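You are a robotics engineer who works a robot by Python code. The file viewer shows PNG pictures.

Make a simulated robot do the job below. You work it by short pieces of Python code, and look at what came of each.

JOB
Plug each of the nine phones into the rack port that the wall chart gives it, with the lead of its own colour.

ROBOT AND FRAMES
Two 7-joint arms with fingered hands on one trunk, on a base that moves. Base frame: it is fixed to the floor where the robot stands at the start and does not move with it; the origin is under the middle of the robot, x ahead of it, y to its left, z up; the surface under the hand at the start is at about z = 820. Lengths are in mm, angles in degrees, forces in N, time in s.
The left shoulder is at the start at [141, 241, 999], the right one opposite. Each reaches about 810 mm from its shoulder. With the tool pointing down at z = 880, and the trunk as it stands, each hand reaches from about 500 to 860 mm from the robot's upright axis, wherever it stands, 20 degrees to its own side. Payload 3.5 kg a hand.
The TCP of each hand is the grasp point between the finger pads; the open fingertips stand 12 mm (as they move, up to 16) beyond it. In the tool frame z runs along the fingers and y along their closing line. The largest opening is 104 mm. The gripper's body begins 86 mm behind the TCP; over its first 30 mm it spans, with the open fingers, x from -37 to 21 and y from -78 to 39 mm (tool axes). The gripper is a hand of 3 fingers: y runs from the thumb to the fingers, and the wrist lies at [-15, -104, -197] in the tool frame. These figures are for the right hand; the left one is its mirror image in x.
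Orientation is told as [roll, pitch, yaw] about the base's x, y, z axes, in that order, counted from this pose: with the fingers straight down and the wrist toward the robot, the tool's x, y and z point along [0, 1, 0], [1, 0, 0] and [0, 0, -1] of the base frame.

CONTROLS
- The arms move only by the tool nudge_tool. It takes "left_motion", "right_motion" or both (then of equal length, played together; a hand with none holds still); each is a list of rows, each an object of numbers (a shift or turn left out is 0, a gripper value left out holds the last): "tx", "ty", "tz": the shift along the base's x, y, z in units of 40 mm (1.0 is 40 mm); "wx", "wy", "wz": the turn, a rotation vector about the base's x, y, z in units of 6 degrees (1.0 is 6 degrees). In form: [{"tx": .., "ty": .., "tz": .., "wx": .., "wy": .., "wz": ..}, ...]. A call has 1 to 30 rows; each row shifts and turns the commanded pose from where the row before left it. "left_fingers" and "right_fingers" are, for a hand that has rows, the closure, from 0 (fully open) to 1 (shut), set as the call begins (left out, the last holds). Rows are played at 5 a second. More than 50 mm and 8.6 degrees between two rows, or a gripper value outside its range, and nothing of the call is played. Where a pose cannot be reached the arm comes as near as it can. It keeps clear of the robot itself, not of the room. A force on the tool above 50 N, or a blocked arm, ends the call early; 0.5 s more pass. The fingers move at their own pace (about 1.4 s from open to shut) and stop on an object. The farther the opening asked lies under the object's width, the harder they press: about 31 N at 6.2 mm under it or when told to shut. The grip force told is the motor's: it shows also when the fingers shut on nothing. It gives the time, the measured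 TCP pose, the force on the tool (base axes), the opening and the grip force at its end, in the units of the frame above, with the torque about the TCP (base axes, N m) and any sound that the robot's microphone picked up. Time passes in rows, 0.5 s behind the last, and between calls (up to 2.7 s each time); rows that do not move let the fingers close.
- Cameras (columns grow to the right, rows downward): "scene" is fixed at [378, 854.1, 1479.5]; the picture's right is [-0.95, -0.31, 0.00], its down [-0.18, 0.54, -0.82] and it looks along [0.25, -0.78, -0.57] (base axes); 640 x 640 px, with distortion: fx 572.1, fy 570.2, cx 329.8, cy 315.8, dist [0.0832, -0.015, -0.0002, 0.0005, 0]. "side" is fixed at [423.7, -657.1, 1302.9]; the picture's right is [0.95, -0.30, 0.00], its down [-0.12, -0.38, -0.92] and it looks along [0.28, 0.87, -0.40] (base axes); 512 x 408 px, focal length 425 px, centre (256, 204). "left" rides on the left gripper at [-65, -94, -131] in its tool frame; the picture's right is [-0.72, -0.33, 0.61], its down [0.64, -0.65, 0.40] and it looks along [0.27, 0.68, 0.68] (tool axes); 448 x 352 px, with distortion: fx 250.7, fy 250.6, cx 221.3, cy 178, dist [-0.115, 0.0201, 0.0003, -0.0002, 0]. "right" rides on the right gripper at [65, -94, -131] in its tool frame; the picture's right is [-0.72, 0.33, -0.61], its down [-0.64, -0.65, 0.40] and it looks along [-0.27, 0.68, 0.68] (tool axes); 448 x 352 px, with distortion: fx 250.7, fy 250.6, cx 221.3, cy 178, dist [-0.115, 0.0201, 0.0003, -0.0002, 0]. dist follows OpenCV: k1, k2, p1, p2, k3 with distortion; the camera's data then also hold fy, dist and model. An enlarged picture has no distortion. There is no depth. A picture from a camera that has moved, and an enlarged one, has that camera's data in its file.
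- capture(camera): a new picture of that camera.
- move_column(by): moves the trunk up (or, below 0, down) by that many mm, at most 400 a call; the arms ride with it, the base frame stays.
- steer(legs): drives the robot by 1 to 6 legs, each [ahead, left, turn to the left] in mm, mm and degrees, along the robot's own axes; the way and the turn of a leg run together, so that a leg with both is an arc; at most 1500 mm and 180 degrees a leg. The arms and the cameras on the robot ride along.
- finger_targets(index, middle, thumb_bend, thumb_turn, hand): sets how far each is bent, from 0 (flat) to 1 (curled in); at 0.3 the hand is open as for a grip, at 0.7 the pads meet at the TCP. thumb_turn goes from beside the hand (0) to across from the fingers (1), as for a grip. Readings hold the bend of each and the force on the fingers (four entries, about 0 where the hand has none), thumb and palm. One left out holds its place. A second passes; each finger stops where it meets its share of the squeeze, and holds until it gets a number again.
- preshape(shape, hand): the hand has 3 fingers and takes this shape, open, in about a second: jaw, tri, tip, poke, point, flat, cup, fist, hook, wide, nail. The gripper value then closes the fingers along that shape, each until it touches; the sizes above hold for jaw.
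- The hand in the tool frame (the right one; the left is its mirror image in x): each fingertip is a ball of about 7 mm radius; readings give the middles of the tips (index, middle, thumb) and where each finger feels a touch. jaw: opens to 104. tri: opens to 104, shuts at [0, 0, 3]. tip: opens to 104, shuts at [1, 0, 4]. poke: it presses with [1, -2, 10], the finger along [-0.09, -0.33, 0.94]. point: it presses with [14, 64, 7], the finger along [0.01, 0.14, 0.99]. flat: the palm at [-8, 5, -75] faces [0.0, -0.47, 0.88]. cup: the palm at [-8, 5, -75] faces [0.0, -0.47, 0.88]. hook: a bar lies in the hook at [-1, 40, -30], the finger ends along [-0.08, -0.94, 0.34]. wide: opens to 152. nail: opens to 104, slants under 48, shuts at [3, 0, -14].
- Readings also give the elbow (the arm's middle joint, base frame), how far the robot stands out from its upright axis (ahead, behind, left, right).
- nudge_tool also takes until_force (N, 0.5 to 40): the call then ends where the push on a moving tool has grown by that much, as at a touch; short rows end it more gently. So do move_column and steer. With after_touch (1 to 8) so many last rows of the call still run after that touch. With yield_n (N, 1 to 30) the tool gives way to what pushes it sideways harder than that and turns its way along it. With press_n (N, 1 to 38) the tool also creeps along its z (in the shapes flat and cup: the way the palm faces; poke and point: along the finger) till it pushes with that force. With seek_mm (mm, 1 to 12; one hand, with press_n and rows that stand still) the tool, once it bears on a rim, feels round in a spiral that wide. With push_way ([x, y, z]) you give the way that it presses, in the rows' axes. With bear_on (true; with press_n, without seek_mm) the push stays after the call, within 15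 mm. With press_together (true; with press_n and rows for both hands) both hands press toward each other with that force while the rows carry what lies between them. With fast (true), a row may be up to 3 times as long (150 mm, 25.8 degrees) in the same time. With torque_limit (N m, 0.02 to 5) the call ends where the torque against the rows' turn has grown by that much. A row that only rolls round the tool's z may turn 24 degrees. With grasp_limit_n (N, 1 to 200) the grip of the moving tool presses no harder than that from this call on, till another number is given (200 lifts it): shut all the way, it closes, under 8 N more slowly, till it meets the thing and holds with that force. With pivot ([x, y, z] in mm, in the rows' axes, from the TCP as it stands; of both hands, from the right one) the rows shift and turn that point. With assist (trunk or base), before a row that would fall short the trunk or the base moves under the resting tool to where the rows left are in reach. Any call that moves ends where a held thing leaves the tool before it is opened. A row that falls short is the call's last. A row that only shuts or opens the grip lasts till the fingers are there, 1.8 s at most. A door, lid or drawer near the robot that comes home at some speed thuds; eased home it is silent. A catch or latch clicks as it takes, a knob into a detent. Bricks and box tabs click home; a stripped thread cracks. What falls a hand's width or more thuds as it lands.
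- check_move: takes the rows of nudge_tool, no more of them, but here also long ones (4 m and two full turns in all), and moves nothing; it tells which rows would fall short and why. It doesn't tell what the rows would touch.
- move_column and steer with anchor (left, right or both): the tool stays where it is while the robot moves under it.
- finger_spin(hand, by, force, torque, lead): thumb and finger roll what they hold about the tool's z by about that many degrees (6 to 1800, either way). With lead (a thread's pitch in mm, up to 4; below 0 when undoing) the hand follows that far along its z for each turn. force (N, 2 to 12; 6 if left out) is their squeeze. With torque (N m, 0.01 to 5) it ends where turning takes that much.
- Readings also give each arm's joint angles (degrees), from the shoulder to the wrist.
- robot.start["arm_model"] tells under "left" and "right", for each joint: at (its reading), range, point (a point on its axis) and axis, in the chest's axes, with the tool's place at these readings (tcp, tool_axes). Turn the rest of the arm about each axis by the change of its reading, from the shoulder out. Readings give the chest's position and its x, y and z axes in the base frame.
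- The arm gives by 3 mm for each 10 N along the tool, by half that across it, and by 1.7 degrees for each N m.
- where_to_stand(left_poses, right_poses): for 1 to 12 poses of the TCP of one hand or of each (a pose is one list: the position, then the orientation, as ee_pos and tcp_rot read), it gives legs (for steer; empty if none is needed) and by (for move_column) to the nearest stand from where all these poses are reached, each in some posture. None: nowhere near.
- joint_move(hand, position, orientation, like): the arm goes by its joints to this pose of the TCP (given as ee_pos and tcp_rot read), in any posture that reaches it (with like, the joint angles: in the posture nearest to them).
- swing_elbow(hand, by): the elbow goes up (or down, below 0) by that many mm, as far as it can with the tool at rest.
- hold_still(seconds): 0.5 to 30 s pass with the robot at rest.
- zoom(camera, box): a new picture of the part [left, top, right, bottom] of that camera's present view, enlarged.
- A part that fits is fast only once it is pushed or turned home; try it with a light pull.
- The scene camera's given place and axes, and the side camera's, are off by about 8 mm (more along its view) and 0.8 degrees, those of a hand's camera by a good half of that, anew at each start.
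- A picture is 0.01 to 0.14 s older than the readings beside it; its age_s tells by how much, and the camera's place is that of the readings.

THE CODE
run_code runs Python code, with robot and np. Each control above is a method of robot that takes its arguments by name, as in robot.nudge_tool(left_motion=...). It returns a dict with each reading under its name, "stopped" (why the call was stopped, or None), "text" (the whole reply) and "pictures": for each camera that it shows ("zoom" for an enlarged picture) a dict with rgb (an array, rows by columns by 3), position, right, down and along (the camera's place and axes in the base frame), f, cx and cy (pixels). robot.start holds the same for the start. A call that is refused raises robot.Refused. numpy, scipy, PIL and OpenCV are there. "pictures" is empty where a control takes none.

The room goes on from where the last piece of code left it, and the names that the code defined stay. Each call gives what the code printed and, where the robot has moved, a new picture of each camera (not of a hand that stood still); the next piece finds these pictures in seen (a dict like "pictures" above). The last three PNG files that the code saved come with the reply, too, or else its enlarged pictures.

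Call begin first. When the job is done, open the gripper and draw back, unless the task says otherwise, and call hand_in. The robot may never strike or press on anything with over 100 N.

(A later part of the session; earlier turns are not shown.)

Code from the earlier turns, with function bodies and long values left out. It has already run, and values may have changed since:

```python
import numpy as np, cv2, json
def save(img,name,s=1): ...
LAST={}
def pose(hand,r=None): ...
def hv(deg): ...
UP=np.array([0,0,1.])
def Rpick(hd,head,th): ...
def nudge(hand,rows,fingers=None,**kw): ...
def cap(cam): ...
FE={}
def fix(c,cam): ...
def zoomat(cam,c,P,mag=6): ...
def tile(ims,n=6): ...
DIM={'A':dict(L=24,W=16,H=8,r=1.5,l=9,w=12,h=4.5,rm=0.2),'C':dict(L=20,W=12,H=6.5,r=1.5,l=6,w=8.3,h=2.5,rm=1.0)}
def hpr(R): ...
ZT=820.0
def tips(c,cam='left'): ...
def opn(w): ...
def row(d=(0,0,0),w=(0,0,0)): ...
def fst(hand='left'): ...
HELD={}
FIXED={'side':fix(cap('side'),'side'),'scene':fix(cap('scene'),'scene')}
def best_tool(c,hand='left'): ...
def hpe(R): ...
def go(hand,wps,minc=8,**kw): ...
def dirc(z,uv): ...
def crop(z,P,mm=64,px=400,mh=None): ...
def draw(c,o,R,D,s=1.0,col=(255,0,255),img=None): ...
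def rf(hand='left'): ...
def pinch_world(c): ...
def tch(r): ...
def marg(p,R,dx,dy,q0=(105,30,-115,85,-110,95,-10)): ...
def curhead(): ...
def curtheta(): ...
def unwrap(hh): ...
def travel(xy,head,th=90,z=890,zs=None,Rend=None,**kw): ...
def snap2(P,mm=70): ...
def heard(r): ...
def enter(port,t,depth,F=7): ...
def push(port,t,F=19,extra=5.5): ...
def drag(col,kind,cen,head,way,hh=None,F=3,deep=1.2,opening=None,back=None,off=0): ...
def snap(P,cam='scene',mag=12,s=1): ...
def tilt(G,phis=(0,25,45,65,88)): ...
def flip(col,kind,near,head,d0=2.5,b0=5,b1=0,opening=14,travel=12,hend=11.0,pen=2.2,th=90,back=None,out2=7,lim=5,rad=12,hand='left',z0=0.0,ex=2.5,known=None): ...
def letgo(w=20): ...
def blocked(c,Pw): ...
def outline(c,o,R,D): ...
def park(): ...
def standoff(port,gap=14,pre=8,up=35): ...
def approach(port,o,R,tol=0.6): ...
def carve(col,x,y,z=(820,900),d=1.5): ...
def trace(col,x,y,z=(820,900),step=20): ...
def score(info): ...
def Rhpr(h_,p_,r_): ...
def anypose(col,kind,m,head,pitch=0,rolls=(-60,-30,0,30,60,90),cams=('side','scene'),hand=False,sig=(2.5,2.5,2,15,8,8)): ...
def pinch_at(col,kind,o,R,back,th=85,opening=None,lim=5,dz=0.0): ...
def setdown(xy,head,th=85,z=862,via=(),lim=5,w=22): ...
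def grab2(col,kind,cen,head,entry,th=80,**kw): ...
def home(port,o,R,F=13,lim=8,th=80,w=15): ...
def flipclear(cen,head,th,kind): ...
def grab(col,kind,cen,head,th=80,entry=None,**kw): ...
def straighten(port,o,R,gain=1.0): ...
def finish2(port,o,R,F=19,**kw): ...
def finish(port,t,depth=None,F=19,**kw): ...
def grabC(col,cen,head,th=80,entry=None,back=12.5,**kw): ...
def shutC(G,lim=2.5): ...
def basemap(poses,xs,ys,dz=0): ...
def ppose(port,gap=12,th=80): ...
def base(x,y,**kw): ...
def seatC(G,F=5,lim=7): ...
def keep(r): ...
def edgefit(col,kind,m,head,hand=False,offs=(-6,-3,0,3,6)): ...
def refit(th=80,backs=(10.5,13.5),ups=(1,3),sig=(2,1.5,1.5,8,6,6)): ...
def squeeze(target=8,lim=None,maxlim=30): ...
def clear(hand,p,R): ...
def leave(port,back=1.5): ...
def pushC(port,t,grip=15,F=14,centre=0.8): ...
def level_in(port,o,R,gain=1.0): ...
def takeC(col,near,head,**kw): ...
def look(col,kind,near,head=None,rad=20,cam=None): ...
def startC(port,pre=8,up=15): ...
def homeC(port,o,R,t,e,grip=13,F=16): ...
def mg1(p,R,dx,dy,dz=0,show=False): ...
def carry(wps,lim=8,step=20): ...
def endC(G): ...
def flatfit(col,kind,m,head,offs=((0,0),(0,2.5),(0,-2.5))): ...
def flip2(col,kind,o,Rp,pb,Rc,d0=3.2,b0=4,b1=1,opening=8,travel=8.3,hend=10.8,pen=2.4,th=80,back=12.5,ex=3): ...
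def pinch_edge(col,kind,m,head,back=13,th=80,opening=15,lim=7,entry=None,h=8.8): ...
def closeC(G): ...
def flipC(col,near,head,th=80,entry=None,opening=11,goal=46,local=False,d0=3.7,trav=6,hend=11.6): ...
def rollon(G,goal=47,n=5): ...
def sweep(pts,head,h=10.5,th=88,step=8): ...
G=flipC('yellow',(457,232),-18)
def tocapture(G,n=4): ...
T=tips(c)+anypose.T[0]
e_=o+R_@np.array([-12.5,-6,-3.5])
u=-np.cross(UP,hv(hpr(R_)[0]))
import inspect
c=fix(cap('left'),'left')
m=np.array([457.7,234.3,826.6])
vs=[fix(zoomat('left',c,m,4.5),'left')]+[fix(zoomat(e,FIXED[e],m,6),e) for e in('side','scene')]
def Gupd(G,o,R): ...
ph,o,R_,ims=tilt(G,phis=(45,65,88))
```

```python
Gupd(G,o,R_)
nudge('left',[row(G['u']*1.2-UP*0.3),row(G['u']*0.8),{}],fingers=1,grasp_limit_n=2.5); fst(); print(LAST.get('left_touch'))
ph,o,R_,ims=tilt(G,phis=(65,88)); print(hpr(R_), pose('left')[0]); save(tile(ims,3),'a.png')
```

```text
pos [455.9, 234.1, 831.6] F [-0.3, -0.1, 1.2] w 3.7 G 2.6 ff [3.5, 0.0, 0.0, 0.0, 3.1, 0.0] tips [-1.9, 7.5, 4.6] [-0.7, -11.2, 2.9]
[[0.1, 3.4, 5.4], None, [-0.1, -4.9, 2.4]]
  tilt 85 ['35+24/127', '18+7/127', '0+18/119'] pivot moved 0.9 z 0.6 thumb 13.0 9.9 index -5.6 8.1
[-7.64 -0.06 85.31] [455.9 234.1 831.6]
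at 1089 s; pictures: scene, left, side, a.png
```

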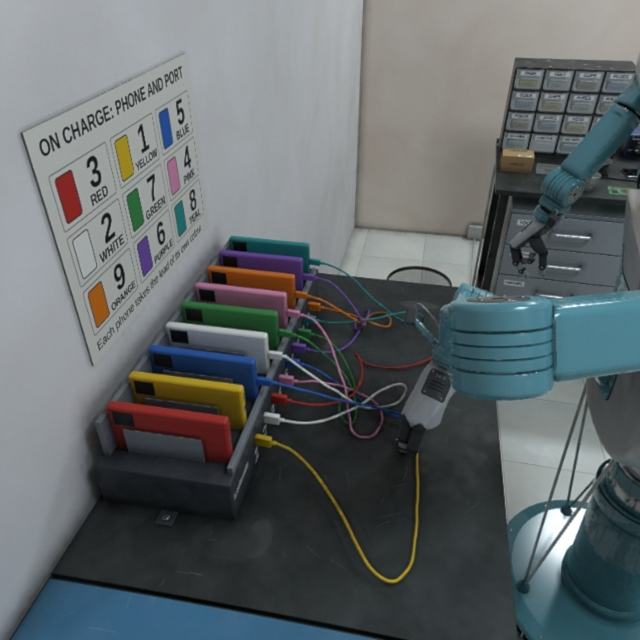

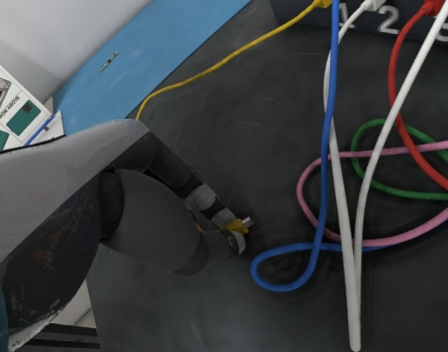

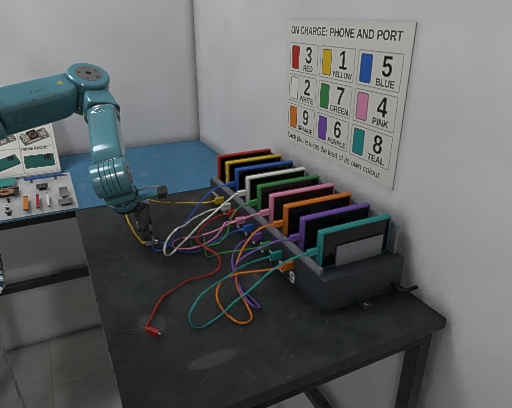

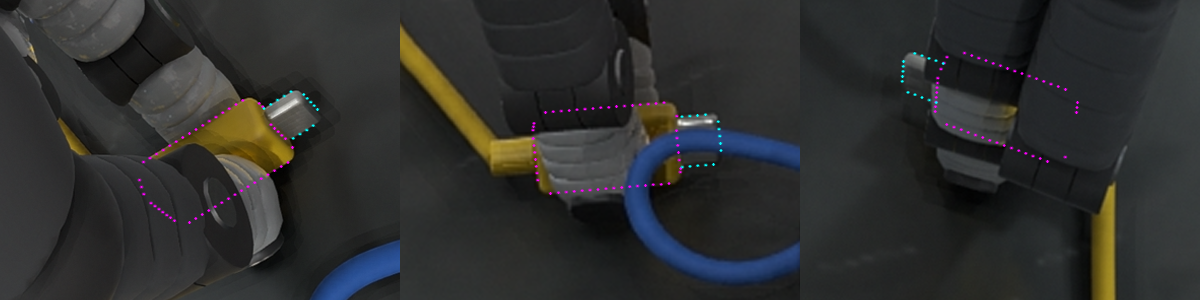

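```python
keep(robot.nudge_tool(left_motion=[row(-UP*0.7)]*2,until_force=3)); fst()
nudge('left',[{}]*2,fingers=1,grasp_limit_n=7); fst()
nudge('left',[row(UP*3),row(UP*6),row(UP*8),{}]); fst(); print(LAST.get('left_touch'))
HELD['col']='yellow';HELD['kind']='C'
o,R_,ims=refit(); save(tile(ims,3),'a.png')
```

```text
pos [455.9, 234.2, 831.5] F [0.8, 0.2, 1.8] w 3.6 G 2.8 ff [5.3, 0.1, 0.0, 0.0, 3.1, 0.1] tips [-1.9, 7.5, 4.6] [-0.7, -11.2, 2.9]
  pos [456.2, 234.2, 831.5] F [-0.3, 0.8, 2.1] w 3.2 G 6.7 ff [9.1, 0.0, 0.0, 0.0, 6.3, 0.1] tips [-1.3, 6.2, 4.2] [0.5, -9.9, 2.7]
  pos [456.5, 234.1, 848.5] F [0.9, -0.8, -0.7] w 3.2 G 7.2 ff [6.2, 0.0, 0.0, 0.0, 6.1, 0.0] tips [-1.3, 6.2, 4.2] [0.5, -9.9, 2.7]
[[-1.8, 3.0, 4.7], None, [-0.1, -4.2, 2.2]]
 held theta 80.2 skew -0.5 roll 4.4 pinch in plug [-11.81   1.55  -1.22] ['22+24/127', '25+18/127', '7+21/119'] | world [468.97 230.04 842.66] [-6.96  0.17  5.3 ] dcam [ 0.64 -0.67 -0.5 ]
at 1092 s; pictures: scene, left, side, a.png
```

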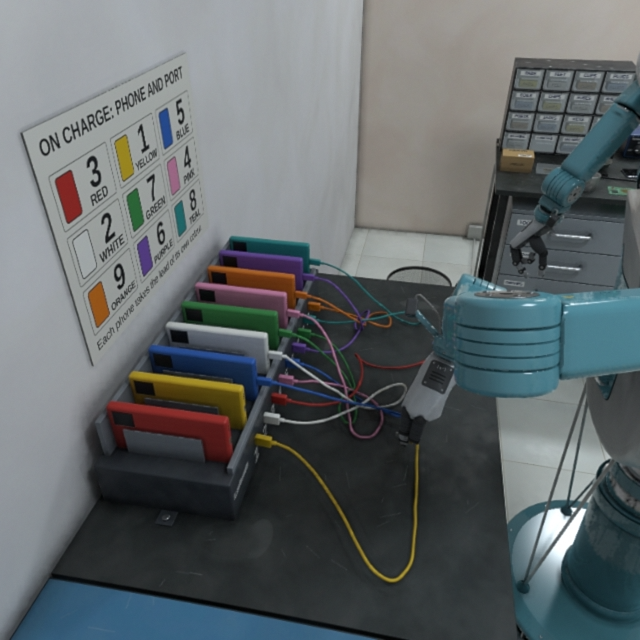

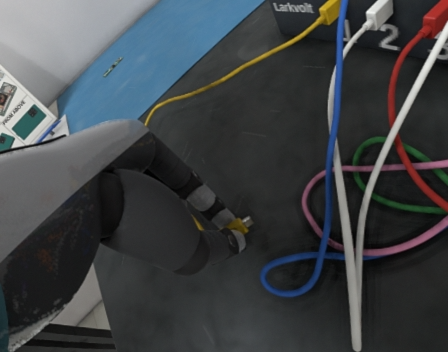

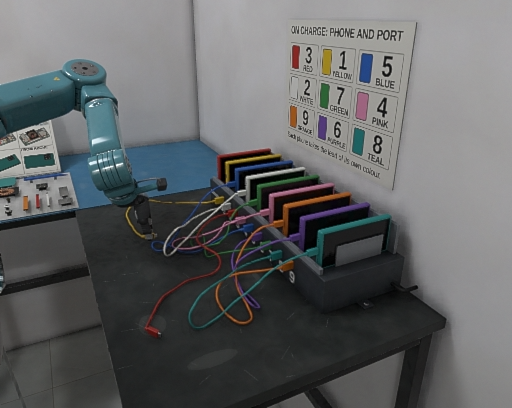

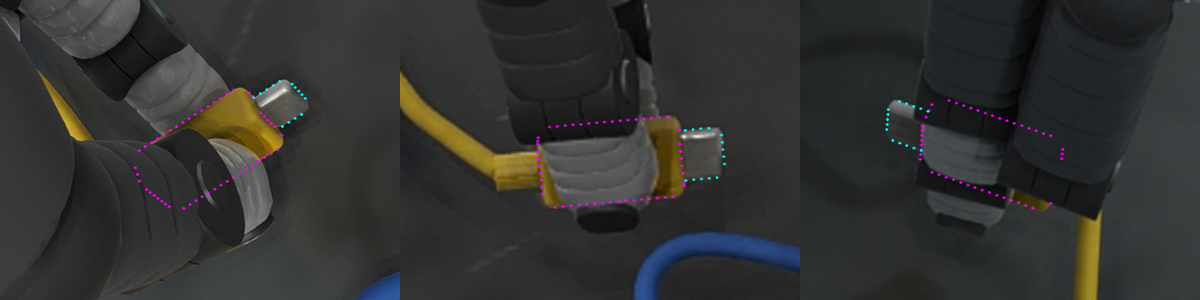

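```python
print(FE['yellow'],FE['red'],FE['blue'])
carry([(460,270,890,-4,80),(500,325,950,5,80),(590,335,965,12,80)],lim=8); fst()
o,R_,ims=refit(); save(tile(ims,3),'a.png')
```

```text
[668.78 334.86 929.61] [660.25 394.25 929.61] [677.3  275.47 929.61]
  pos [590.5, 333.4, 963.6] F [-0.1, -0.9, -0.2] w 3.2 G 8.3 ff [7.3, 0.0, 0.0, 0.0, 7.2, 0.0] tips [-2.5, 7.4, 4.1] [-1.3, -10.1, 3.2]
 held theta 81.7 skew -1.3 roll 1.9 pinch in plug [-12.13   2.2   -0.69] ['25+16/127', '20+14/119', '8+25/119'] | world [602.97 335.01 958.22] [10.96  1.89  1.67] dcam [ 0.33 -0.35 -0.55]
at 1095 s; pictures: scene, left, side, a.png
```

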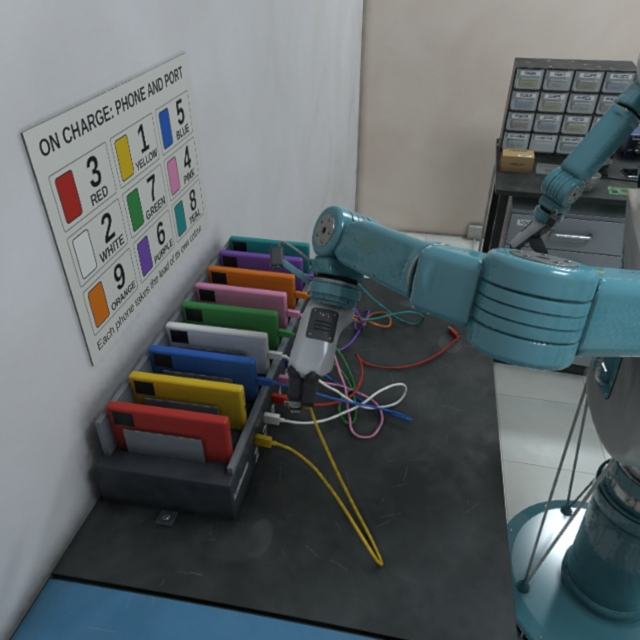

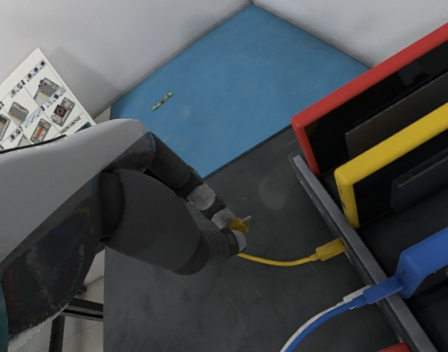

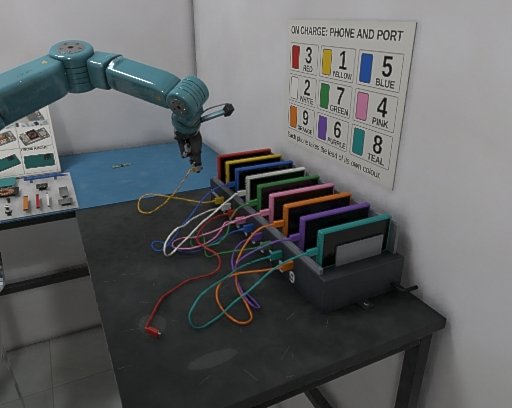

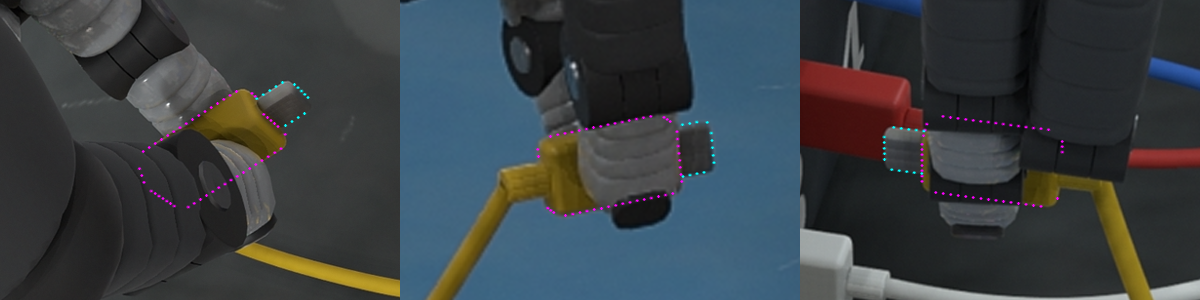

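```python
o,R_,ims,t,e=startC('yellow'); print(t,e)
```

```text
held theta 81.6 skew -1.4 roll 1.8 pinch in plug [-12.1    2.26  -0.61] ['24+16/127', '22+15/119', '8+24/119'] | world [602.99 334.98 958.23] [10.91  1.8   1.62] dcam [ 0.4  -0.45 -0.45]
 end clearance (7.2, 'thumb', 'ph yellow')
 held theta 81.1 skew 1.8 roll 2.9 pinch in plug [-12.56   1.96  -0.46] ['19+28/127', '24+8/119', '10+19/120'] | world [652.45 333.45 930.38] [11.41 -0.48  1.  ] dcam [-0.4  -0.48 -0.09]
  >> tip vs port (in,left,up) [-9.87  1.3   0.71] turn (roll,pitch down,yaw) [-1.02  0.45  3.25]
 held theta 81.0 skew 2.2 roll 2.8 pinch in plug [-12.56   1.99  -0.51] ['17+27/127', '23+17/119', '11+16/118'] | world [657.45 333.48 929.26] [ 8.6  -0.29  0.04] dcam [-0.9  -1.09 -0.4 ]
  >> tip vs port (in,left,up) [-4.9   0.3  -0.38] turn (roll,pitch down,yaw) [-0.04  0.29  0.43]
 held theta 81.3 skew 1.8 roll 2.8 pinch in plug [-13.13   1.97  -0.48] ['21+17/127', '20+8/119', '8+15/118'] | world [660.31 333.19 929.66] [7.75 0.45 0.04] dcam [ 0.51 -0.44 -0.33]
  >> tip vs port (in,left,up) [-2.12 -0.5   0.1 ] turn (roll,pitch down,yaw) [-0.04 -0.45 -0.42]
 enter: F [-4.17  1.2   0.4 ]  []
 held theta 78.7 skew -2.0 roll 3.0 pinch in plug [-11.8    1.67  -0.37] ['25+11/110', '18+6/105', '11+0/102'] | world [663.83 334.96 930.02] [ 4.03 -2.41  0.33] dcam [ 0.46 -0.55 -0.45]
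  >> tip vs port (in,left,up) [1.6  0.34 0.13] turn (roll,pitch down,yaw) [-0.25  2.42 -4.14]
  pos [652.1, 334.8, 935.5] F [-4.3, 0.6, 0.4] w 4.0 G 7.8 ff [7.7, 0.0, 0.0, 0.0, 7.7, 0.1] tips [-1.8, 7.6, 3.6] [0.1, -10.0, 2.2]
[1.6  0.34 0.13] [-0.25  2.42 -4.14]
at 1099 s; pictures: scene, left, side, a.png
```

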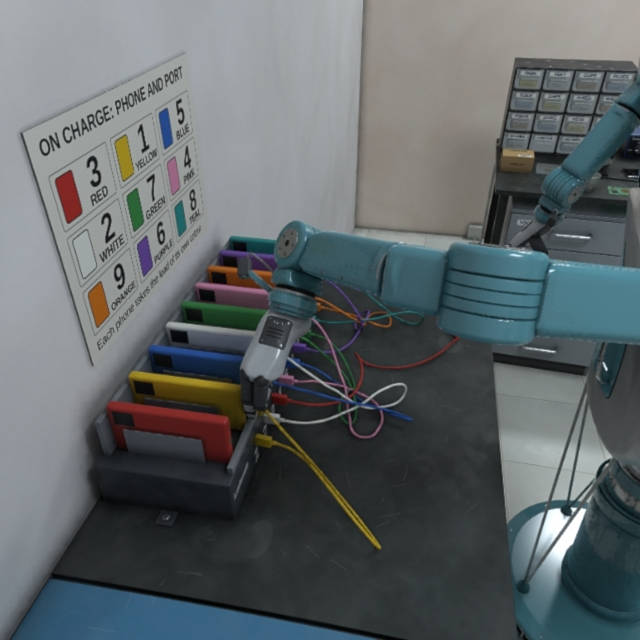

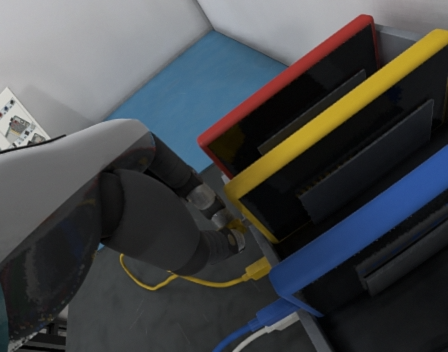

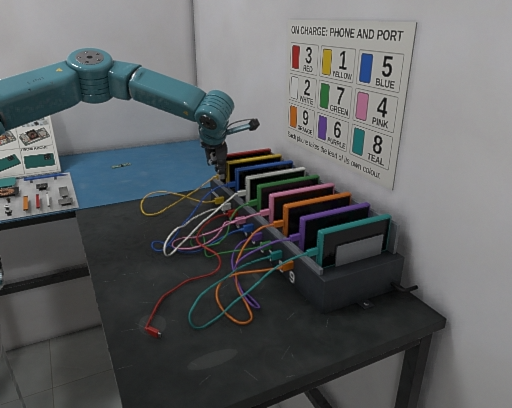

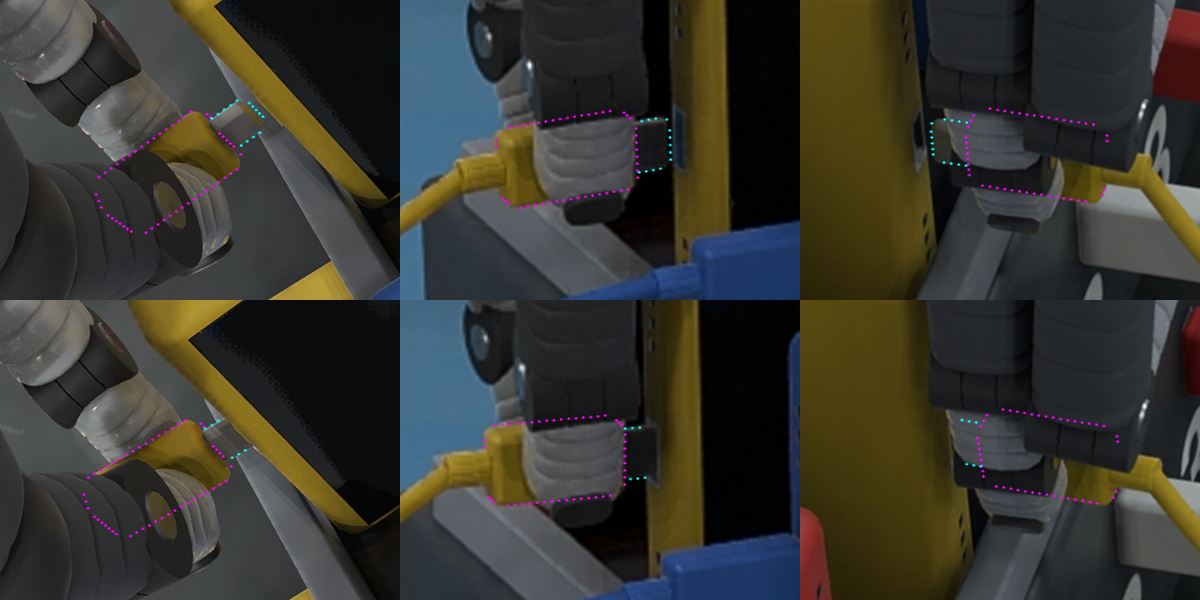

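```python
homeC('yellow',o,R_,t,e,grip=11.5)
```

```text
pos [652.4, 334.5, 935.5] F [-3.2, -1.1, -0.1] w 3.5 G 12.2 ff [10.5, 0.1, 0.1, 0.1, 10.8, 0.1] tips [-1.0, 8.6, 4.3] [0.0, -9.5, 1.7]
 pushC: f0 3.3 F [-4.19 -0.31  0.5 ] stop
  pos [655.5, 334.5, 936.0] F [-4.1, -0.9, 0.5] w 3.3 G 11.7 ff [10.7, 0.0, 0.0, 0.1, 10.9, 0.0] tips [-1.0, 8.6, 4.3] [0.0, -9.5, 1.7]
 held theta 78.5 skew -2.2 roll 2.4 pinch in plug [-10.98   1.04  -0.51] ['30+1/95', '19+2/98', '9+0/95'] | world [665.86 335.75 929.69] [ 4.05 -2.91 -0.35] dcam [-0.01 -1.27 -0.41]
  >> tip vs port (in,left,up) [ 3.72  0.83 -0.26] turn (roll,pitch down,yaw) [ 0.46  2.9  -4.13]
 fixed ['30+4/98', '37+4/97'] released [3.49 0.35 0.26] [ 1.4  -0.69 -1.57]
  [sound] ['heard: snap']
 home: f0 1.3 F [-8.95  1.69  0.4 ]  ['heard: snap']
 fixed ['26+0/93', '27+0/90'] pushed [ 6.65 -0.53  0.1 ] [ 1.04 -0.44 -0.36]
 fixed ['44+0/77', '64+0/69'] left alone [ 7.18 -0.68  0.3 ] [ 0.67 -0.56 -1.67]
at 1113 s; pictures: scene, left, side, a.png
```

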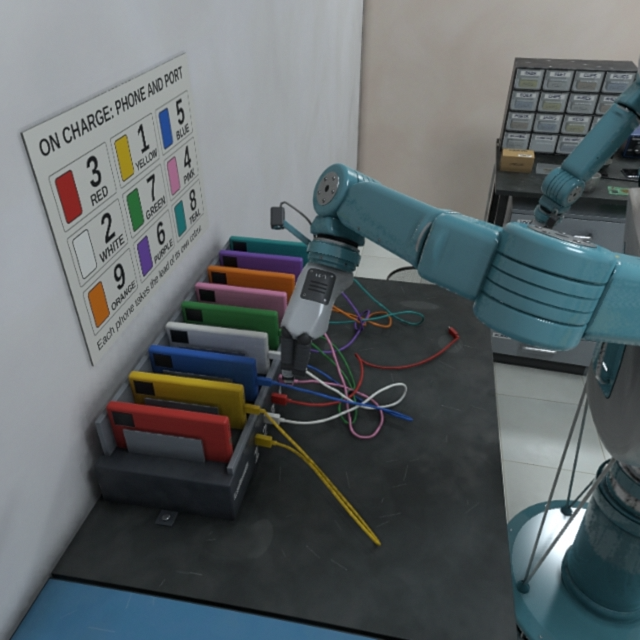

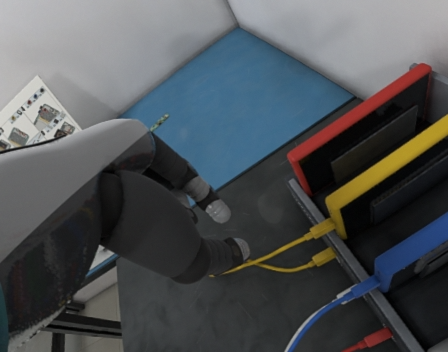

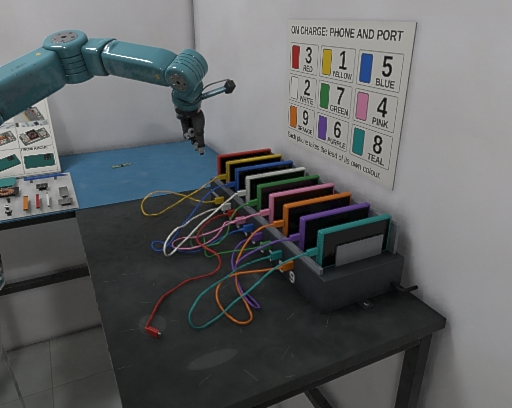

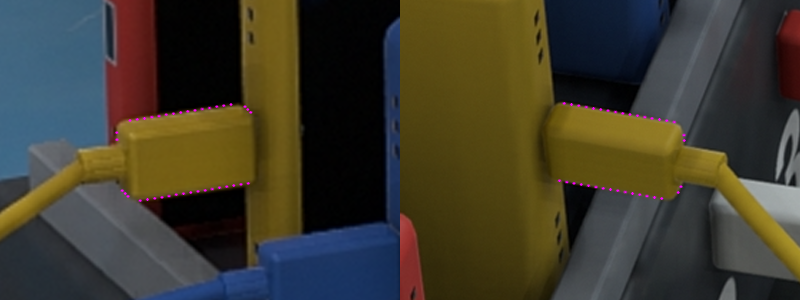

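```python
park()
z1=robot.zoom(camera='scene',box=[230,270,490,530])['pictures']['zoom']['rgb']; z2=robot.zoom(camera='side',box=[120,170,320,350])['pictures']['zoom']['rgb']
save(z1,'a.png'); save(z2,'b.png')
```

```text
at 1115 s; pictures: scene, left, side, a.png, b.png
```

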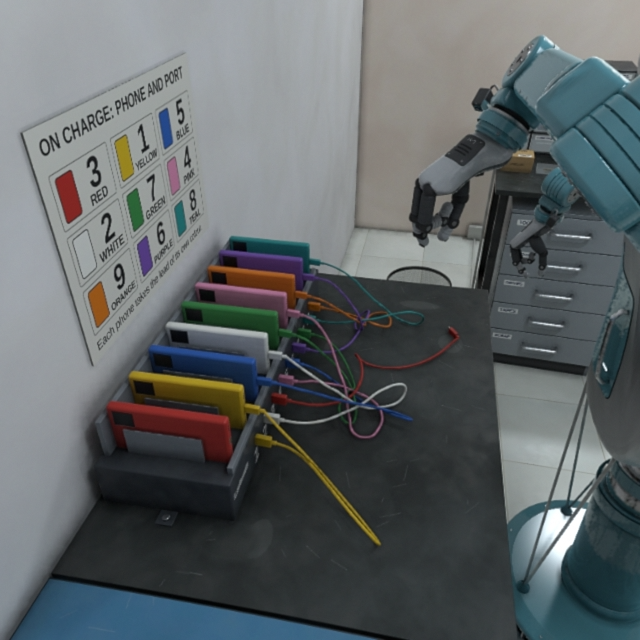

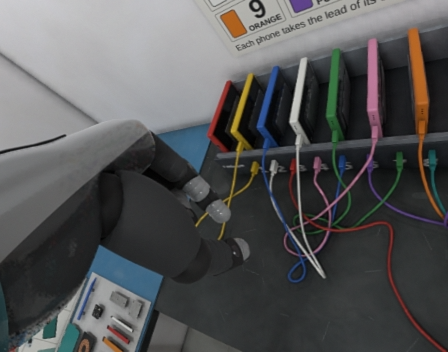

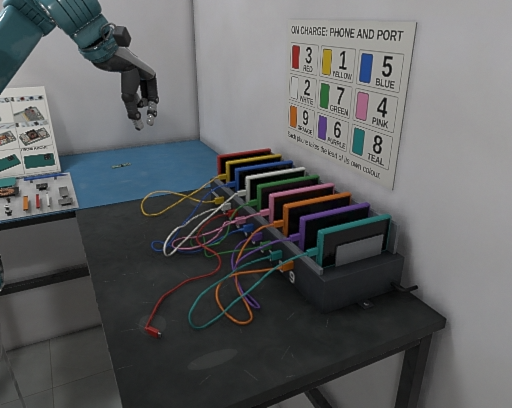

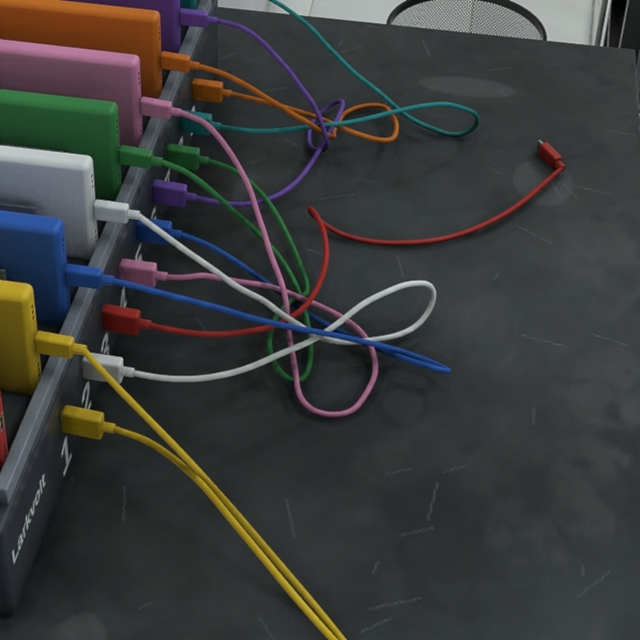

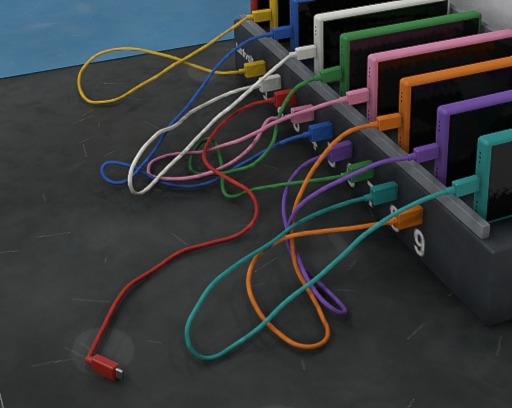

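```python
o,R_,ims=edgefit('red','C',(434.3,-82.7),-48.6); save(tile(ims,2),'a.png')
mid=o-R_[:,0]*DIM['C']['L']/2; hd=hpe(R_)[0]
poses=[(np.array([mid[0],mid[1],830]),Rpick('left',hd,80)),(np.array([mid[0],mid[1],905]),Rpick('left',hd,80)),(np.array([470,20,980]),Rpick('left',-30,80))]
basemap(poses,(-60,-30,0,30),(-150,-200,-250,-300))
print(LAST['robot x, y, heading'], pose('right')[0], {k:v for k,v in LAST.items() if 'stand' in k or 'out' in k})
```

```text
edge red C mid [434.29 -82.71 826.07] [-48.51  -0.01  -0.42] ['87+19/129', '78+20/112'] dcam [-0.02 -0.01  0.02]
y -150 x-60:  27  26  19 | x-30:  25  23  18 | x0:  21  17  18 | x30:  16  12  13
y -200 x-60:  26  22  18 | x-30:  20  16  17 | x0:  14  10  15 | x30:   9   5   8
y -250 x-60:  21  17  17 | x-30:  15  11  15 | x0:   9   5  12 | x30:   3  -1   6
y -300 x-60:  18  14  17 | x-30:  11   8  15 | x0:   5   1  12 | x30:   0  -1   5
[37.5, -46.3, -0.3] [ 292.5 -493.3  759.6] {'stands out': [468.0, 240.0, 450.0, 597.0], "right joints allow a turn about the tool's z of": [130.0, -200.0], "left joints allow a turn about the tool's z of": [100.0, -210.0], 'left hand out of reach, approached as far as the arm can': 'row 2 (row 2: the arm is stretched; short by 4.0 mm and 0.0 degrees)'}
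at 1115 s; pictures: a.png
```

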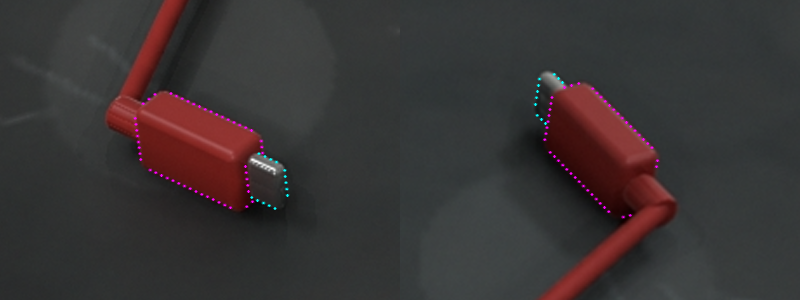

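```python
poses=[(np.array([mid[0],mid[1],830]),Rpick('left',hd,80)),(np.array([mid[0],mid[1],905]),Rpick('left',hd,80)),(np.array([470,20,980]),Rpick('left',-30,80)),(np.array([480,220,1000]),Rpick('left',-10,80)),ppose('red',gap=30),ppose('red',gap=0)]
basemap(poses,(-30,0,30),(0,-50,-100,-150))
```

```text
y    0 x-30:   8   9  19  13  19  16 | x0:   7   8  19  13  17  19 | x30:   5   6  19  12  15  17
y  -50 x-30:  16  17  20  11  21   8 | x0:  14  16  20  10  19  22 | x30:  12  14  20   9  16  19
y -100 x-30:  24  25  19  10  25  -1 | x0:  22  24  19   8  22  25 | x30:  20  21  19   6  19  22
y -150 x-30:  25  23  18   9  16  -1 | x0:  21  17  18   6  26  15 | x30:  16  12  13   3  23  26
at 1115 s; pictures: none, as the robot has not moved
```

```python
base(18,-95)
ims=pinch_edge('red','C',mid,hd,h=8.6,back=12.5); save(tile(ims,3),'a.png')
```

```text
base [18.7, -91.9, -0.1] 
  edge red C mid [434.34 -82.76 826.12] [-48.55  -0.11   0.15] ['39+25/128', '71+20/129', '66+8/112'] dcam [ 0.09 -0.3   0.09]
  pos [433.2, -81.2, 832.9] F [-0.2, 0.7, 1.7] w 12.3 G 0.1 ff [0.1, 0.0, 0.0, 0.0, 1.9, 0.0] tips [0.0, 14.5, 4.2] [0.4, -15.3, 3.4]
  pos [433.3, -81.0, 832.9] F [0.4, -0.8, 1.8] w 0.1 G 3.0 ff [3.7, 0.0, 0.0, 0.0, 5.0, 0.1] tips [-1.5, 9.4, 4.9] [0.4, -9.9, 2.8]
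[[-1.5, 4.2, 4.6], None, [0.7, -4.9, 4.7]]
  pos [433.7, -79.5, 841.4] F [-0.1, 0.1, -0.7] w 4.2 G 3.1 ff [3.5, 0.1, 0.0, 0.0, 3.4, 0.0] tips [-1.1, 9.5, 3.0] [0.3, -10.3, 3.7]
 held theta 80.3 skew -1.3 roll 3.6 pinch in plug [-11.78   2.21  -0.03] ['31+28/127', '41+21/128', '30+0/113'] | world [441.32 -90.39 835.1 ] [-50.04   0.32   3.55] dcam [ 0.18 -1.34 -0.81]
at 1124 s; pictures: scene, right, left, side, a.png
```

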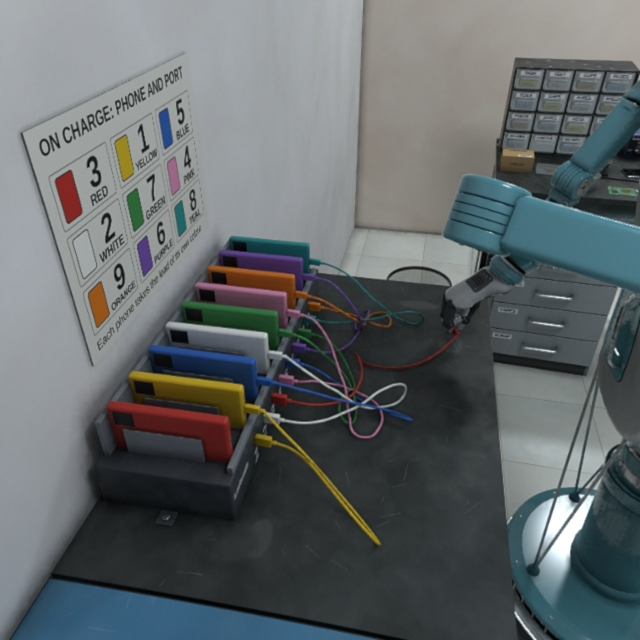

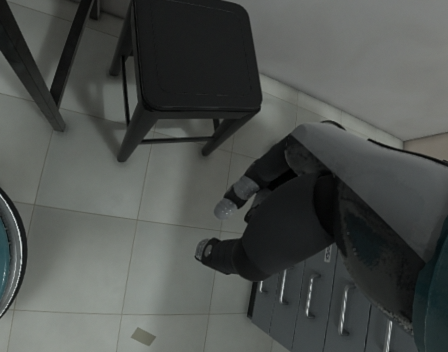

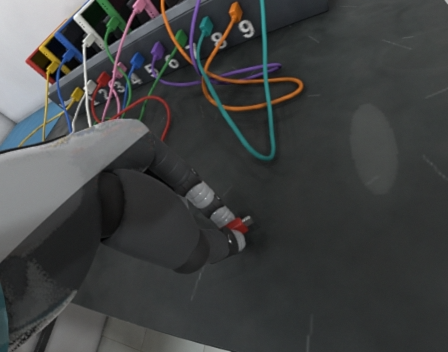

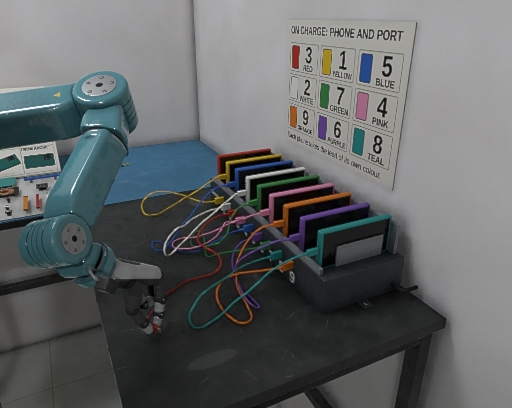

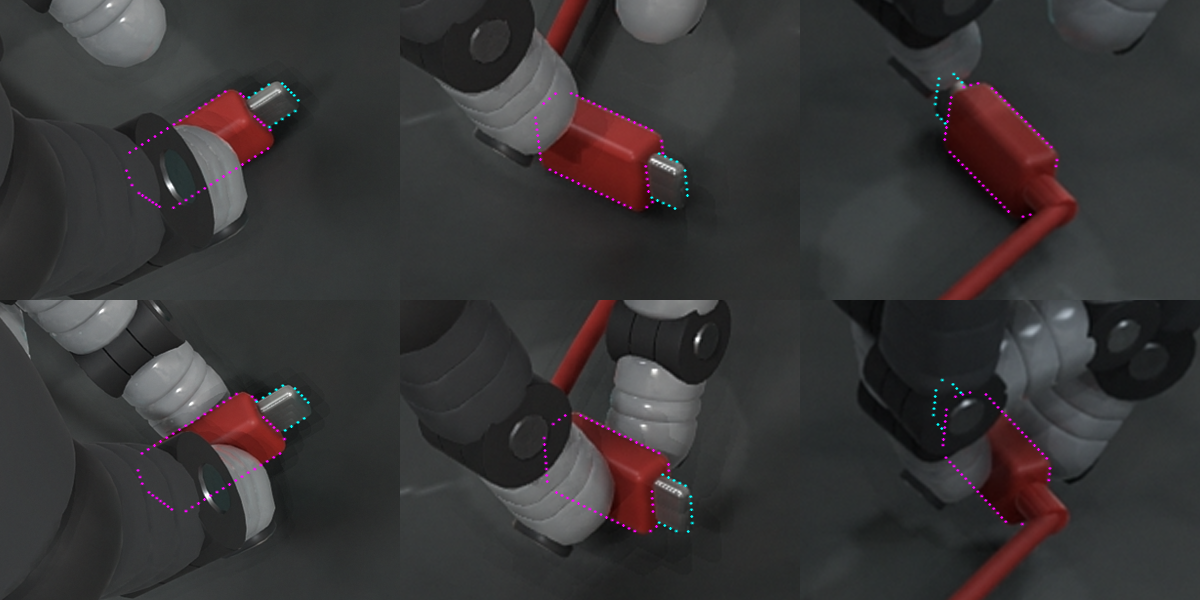

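```python
nudge('left',[{}]*3,fingers=1,grasp_limit_n=8); fst()
```

```text
  pos [433.7, -79.6, 841.4] F [0.3, -0.1, 0.3] w 2.6 G 3.6 ff [3.9, 0.1, 0.0, 0.1, 4.0, 0.0] tips [-1.1, 9.5, 3.0] [-0.2, -9.4, 2.4]
at 1124 s; pictures: scene, side
```

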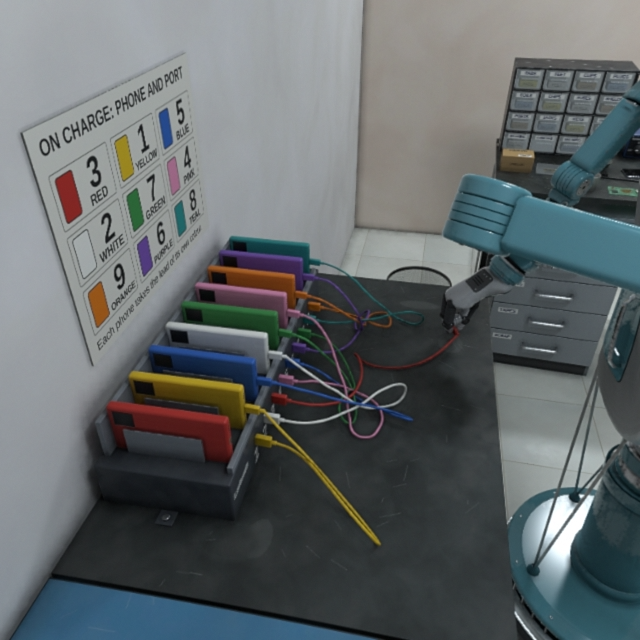

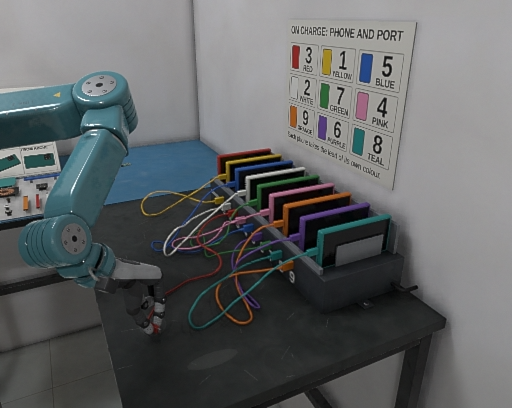

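```python
nudge('left',[row(-UP*4),row(-UP*3),row(-UP*1.5),{}]); fst()
nudge('left',[{}]*3,fingers=opn(14)); fst()
o,R_,ims=edgefit('red','C',mid,hd,hand=True,offs=(-3,0,3)); save(tile(ims,3),'a.png')
c=fix(cap('left'),'left'); pb,Rc,pc=best_tool(c); T=tips(c); print([ (R_.T@(x-o)) for x in T], R_.T@(pb+Rc@np.array([0,-0.8,3.7])-o))
```

```text
pos [433.3, -80.0, 832.4] F [0.1, 0.0, -0.8] w 2.6 G 3.4 ff [3.8, 0.0, 0.1, 0.0, 3.9, 0.0] tips [-1.1, 9.5, 3.0] [-0.2, -9.4, 2.4]
  pos [433.3, -79.9, 832.2] F [-0.7, -0.2, 0.6] w 11.3 G 0.1 ff [0.0, 0.1, 0.0, 0.0, 0.0, 0.0] tips [0.0, 13.8, 4.0] [-0.1, -15.5, 3.2]
  edge red C mid [434.42 -82.24 826.08] [-49.63  -0.13   0.87] ['58+28/127', '70+26/129', '27+1/113'] dcam [-0.06 -0.44  0.05]
[array([-12.  ,   3.2 , -13.69]), array([-29.52,  52.75,   3.65]), array([-11.6 ,   3.49,  15.62])] [-12.34   2.86   0.53]
at 1127 s; pictures: scene, left, side, a.png
```

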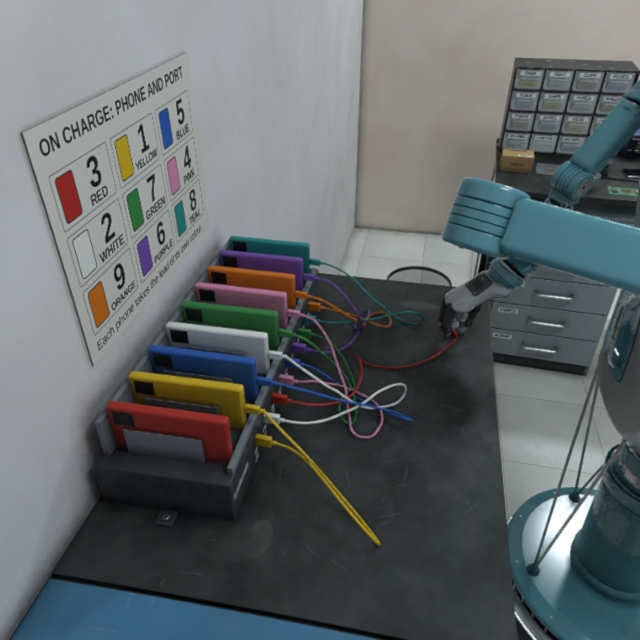

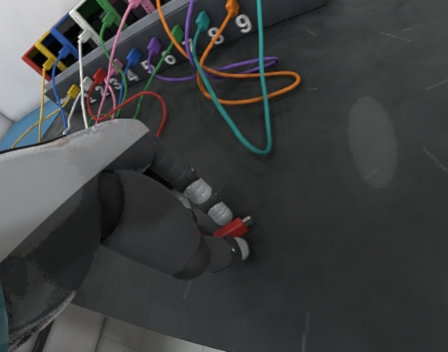

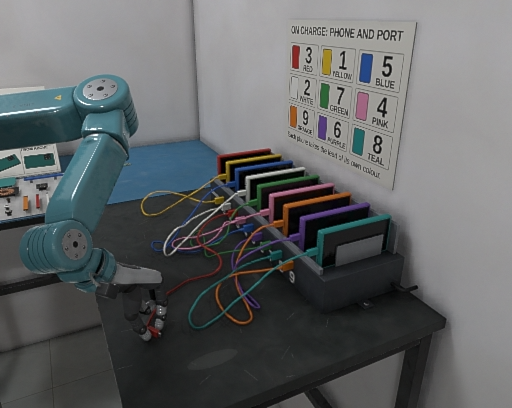

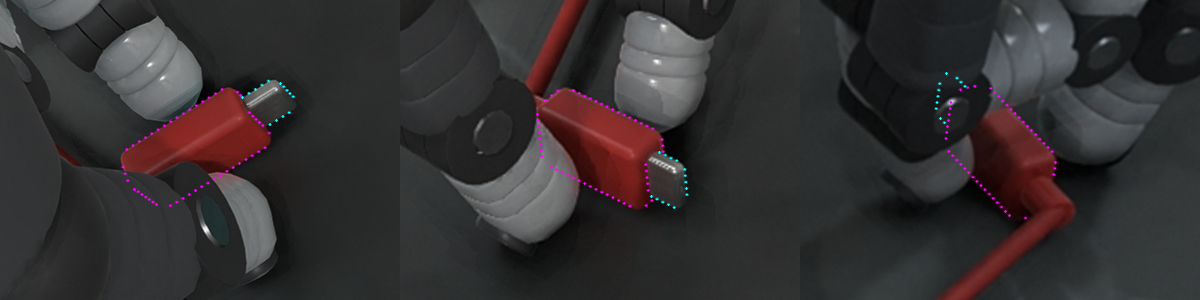

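```python
a=R_[:,0]; u=-np.cross(UP,a)
nudge('left',[row(-a*0.7-UP*0.5-u*0.4),{}]); fst()
nudge('left',[{}]*3,fingers=1,grasp_limit_n=3); fst()
nudge('left',[{}]*2,fingers=1,grasp_limit_n=7); fst(); print(LAST.get('left_touch'))
```

```text
pos [433.0, -78.9, 832.3] F [0.6, 0.5, 2.6] w 12.8 G 0.0 ff [0.9, 0.0, 0.0, 0.0, 0.4, 0.0] tips [0.0, 13.8, 4.0] [-0.6, -15.8, 3.6]
  pos [433.1, -78.8, 832.4] F [1.2, 0.0, 1.3] w 0.5 G 3.0 ff [3.6, 0.0, 0.0, 0.0, 3.2, 0.0] tips [-1.4, 7.7, 4.4] [0.0, -12.5, 3.5]
  pos [433.0, -78.8, 832.1] F [0.1, 0.1, -0.4] w 3.2 G 3.1 ff [4.2, 0.1, 0.0, 0.0, 3.8, 0.1] tips [-2.6, 7.1, 3.7] [0.5, -11.5, 2.8]
[[-1.7, 3.3, 5.1], None, [-0.2, -5.1, 2.6]]
at 1130 s; pictures: scene, left, side
```

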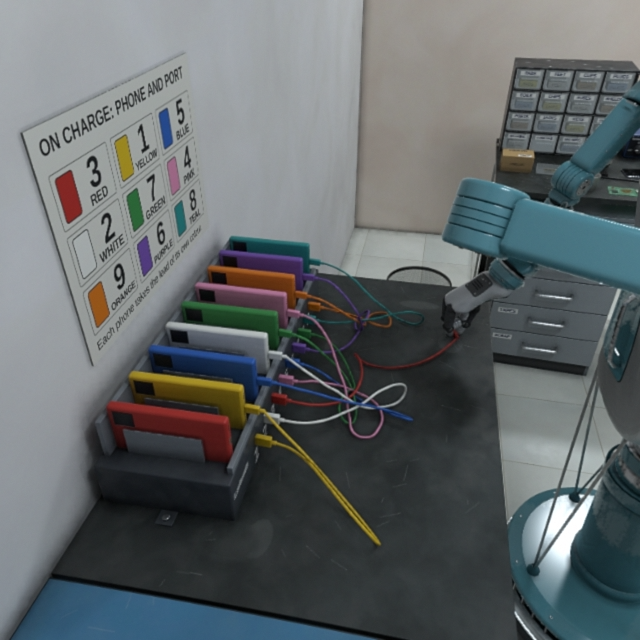

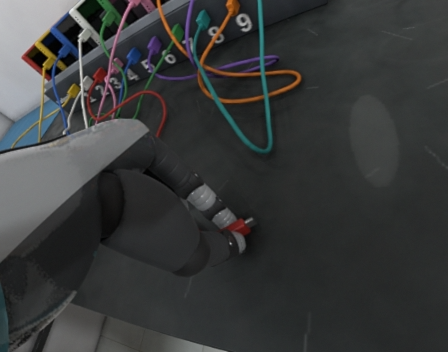

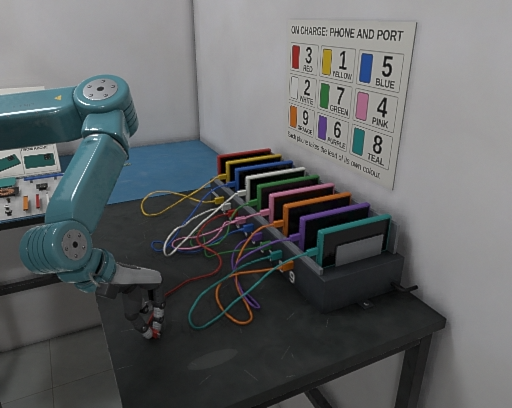

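```python
LIM=squeeze(7.5,lim=10,maxlim=20); fst(); print(LIM,LAST.get('left_touch'))
o,R_,ims=refit(); save(tile(ims,3),'a.png')
```

```text
lim 10 G 4.3 ff 4.8 [-1.7, 7.0, 4.9] [0.5, -11.5, 2.8]
  lim 14 G 6.2 ff 6.4 [-0.8, 6.7, 4.1] [0.5, -11.5, 2.8]
  lim 18 G 8.4 ff 7.5 [-1.6, 6.9, 3.9] [0.2, -9.5, 3.2]
  pos [433.1, -78.8, 832.2] F [-0.1, 0.6, 1.0] w 2.1 G 8.4 ff [7.5, 0.0, 0.0, 0.0, 7.5, 0.0] tips [-1.6, 6.9, 3.9] [0.2, -9.5, 3.2]
18 [[-0.9, 2.5, 4.0], None, [-0.3, -4.2, 3.4]]
 held theta 78.8 skew -3.7 roll 2.8 pinch in plug [-12.98   2.55  -1.23] ['30+28/127', '42+22/129', '7+0/112'] | world [440.36 -91.85 825.69] [-52.37  -1.13   2.73] dcam [-0.49 -0.65  0.03]
at 1131 s; pictures: scene, side, a.png
```

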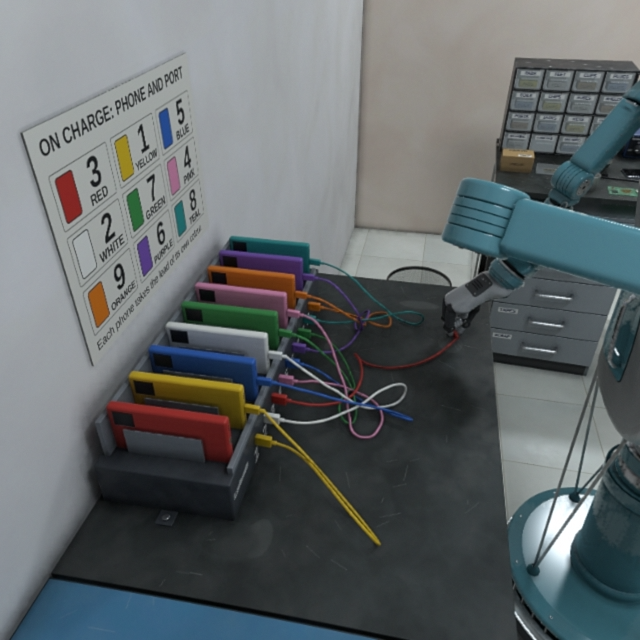

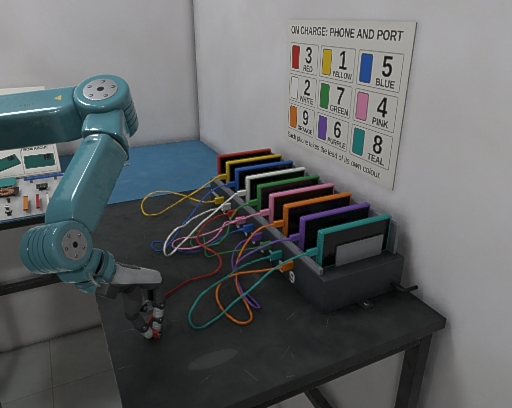

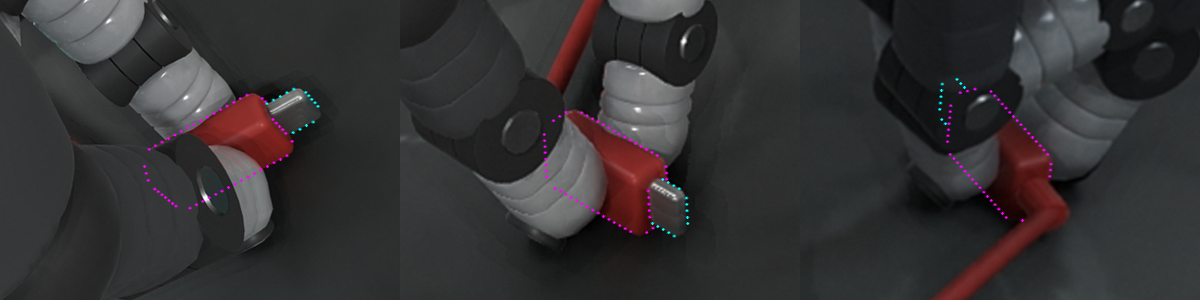

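```python
def carry2(wps,step=20):
    th=curtheta(); return go('left',[([w[0],w[1],w[2]],Rpick('left',w[3],w[4] if len(w)>4 else th)) for w in wps],step=step)
nudge('left',[row(UP*3),row(UP*6),row(UP*8),{}]); fst()
carry2([(445,-50,900,-42,80),(465,30,970,-30,80)]); fst()
o,R_,ims=refit(); save(tile(ims,3),'a.png')
```

```text
pos [433.0, -79.7, 850.4] F [-0.3, -0.3, -0.2] w 2.1 G 7.7 ff [7.3, 0.0, 0.0, 0.1, 7.3, 0.1] tips [-1.6, 6.9, 3.9] [0.2, -9.5, 3.2]
  pos [464.1, 28.7, 969.0] F [0.2, 1.2, -0.5] w 1.0 G 8.2 ff [7.8, 0.0, 0.0, 0.0, 7.8, 0.0] tips [-1.6, 6.9, 3.9] [0.2, -9.5, 3.2]
 held theta 80.0 skew -5.7 roll 1.9 pinch in plug [-13.39   2.39  -1.22] ['21+20/127', '32+20/129', '19+0/115'] | world [475.37  20.09 961.76] [-35.63  -0.07   2.11] dcam [-0.59 -1.11 -0.9 ]
at 1135 s; pictures: scene, left, side, a.png
```

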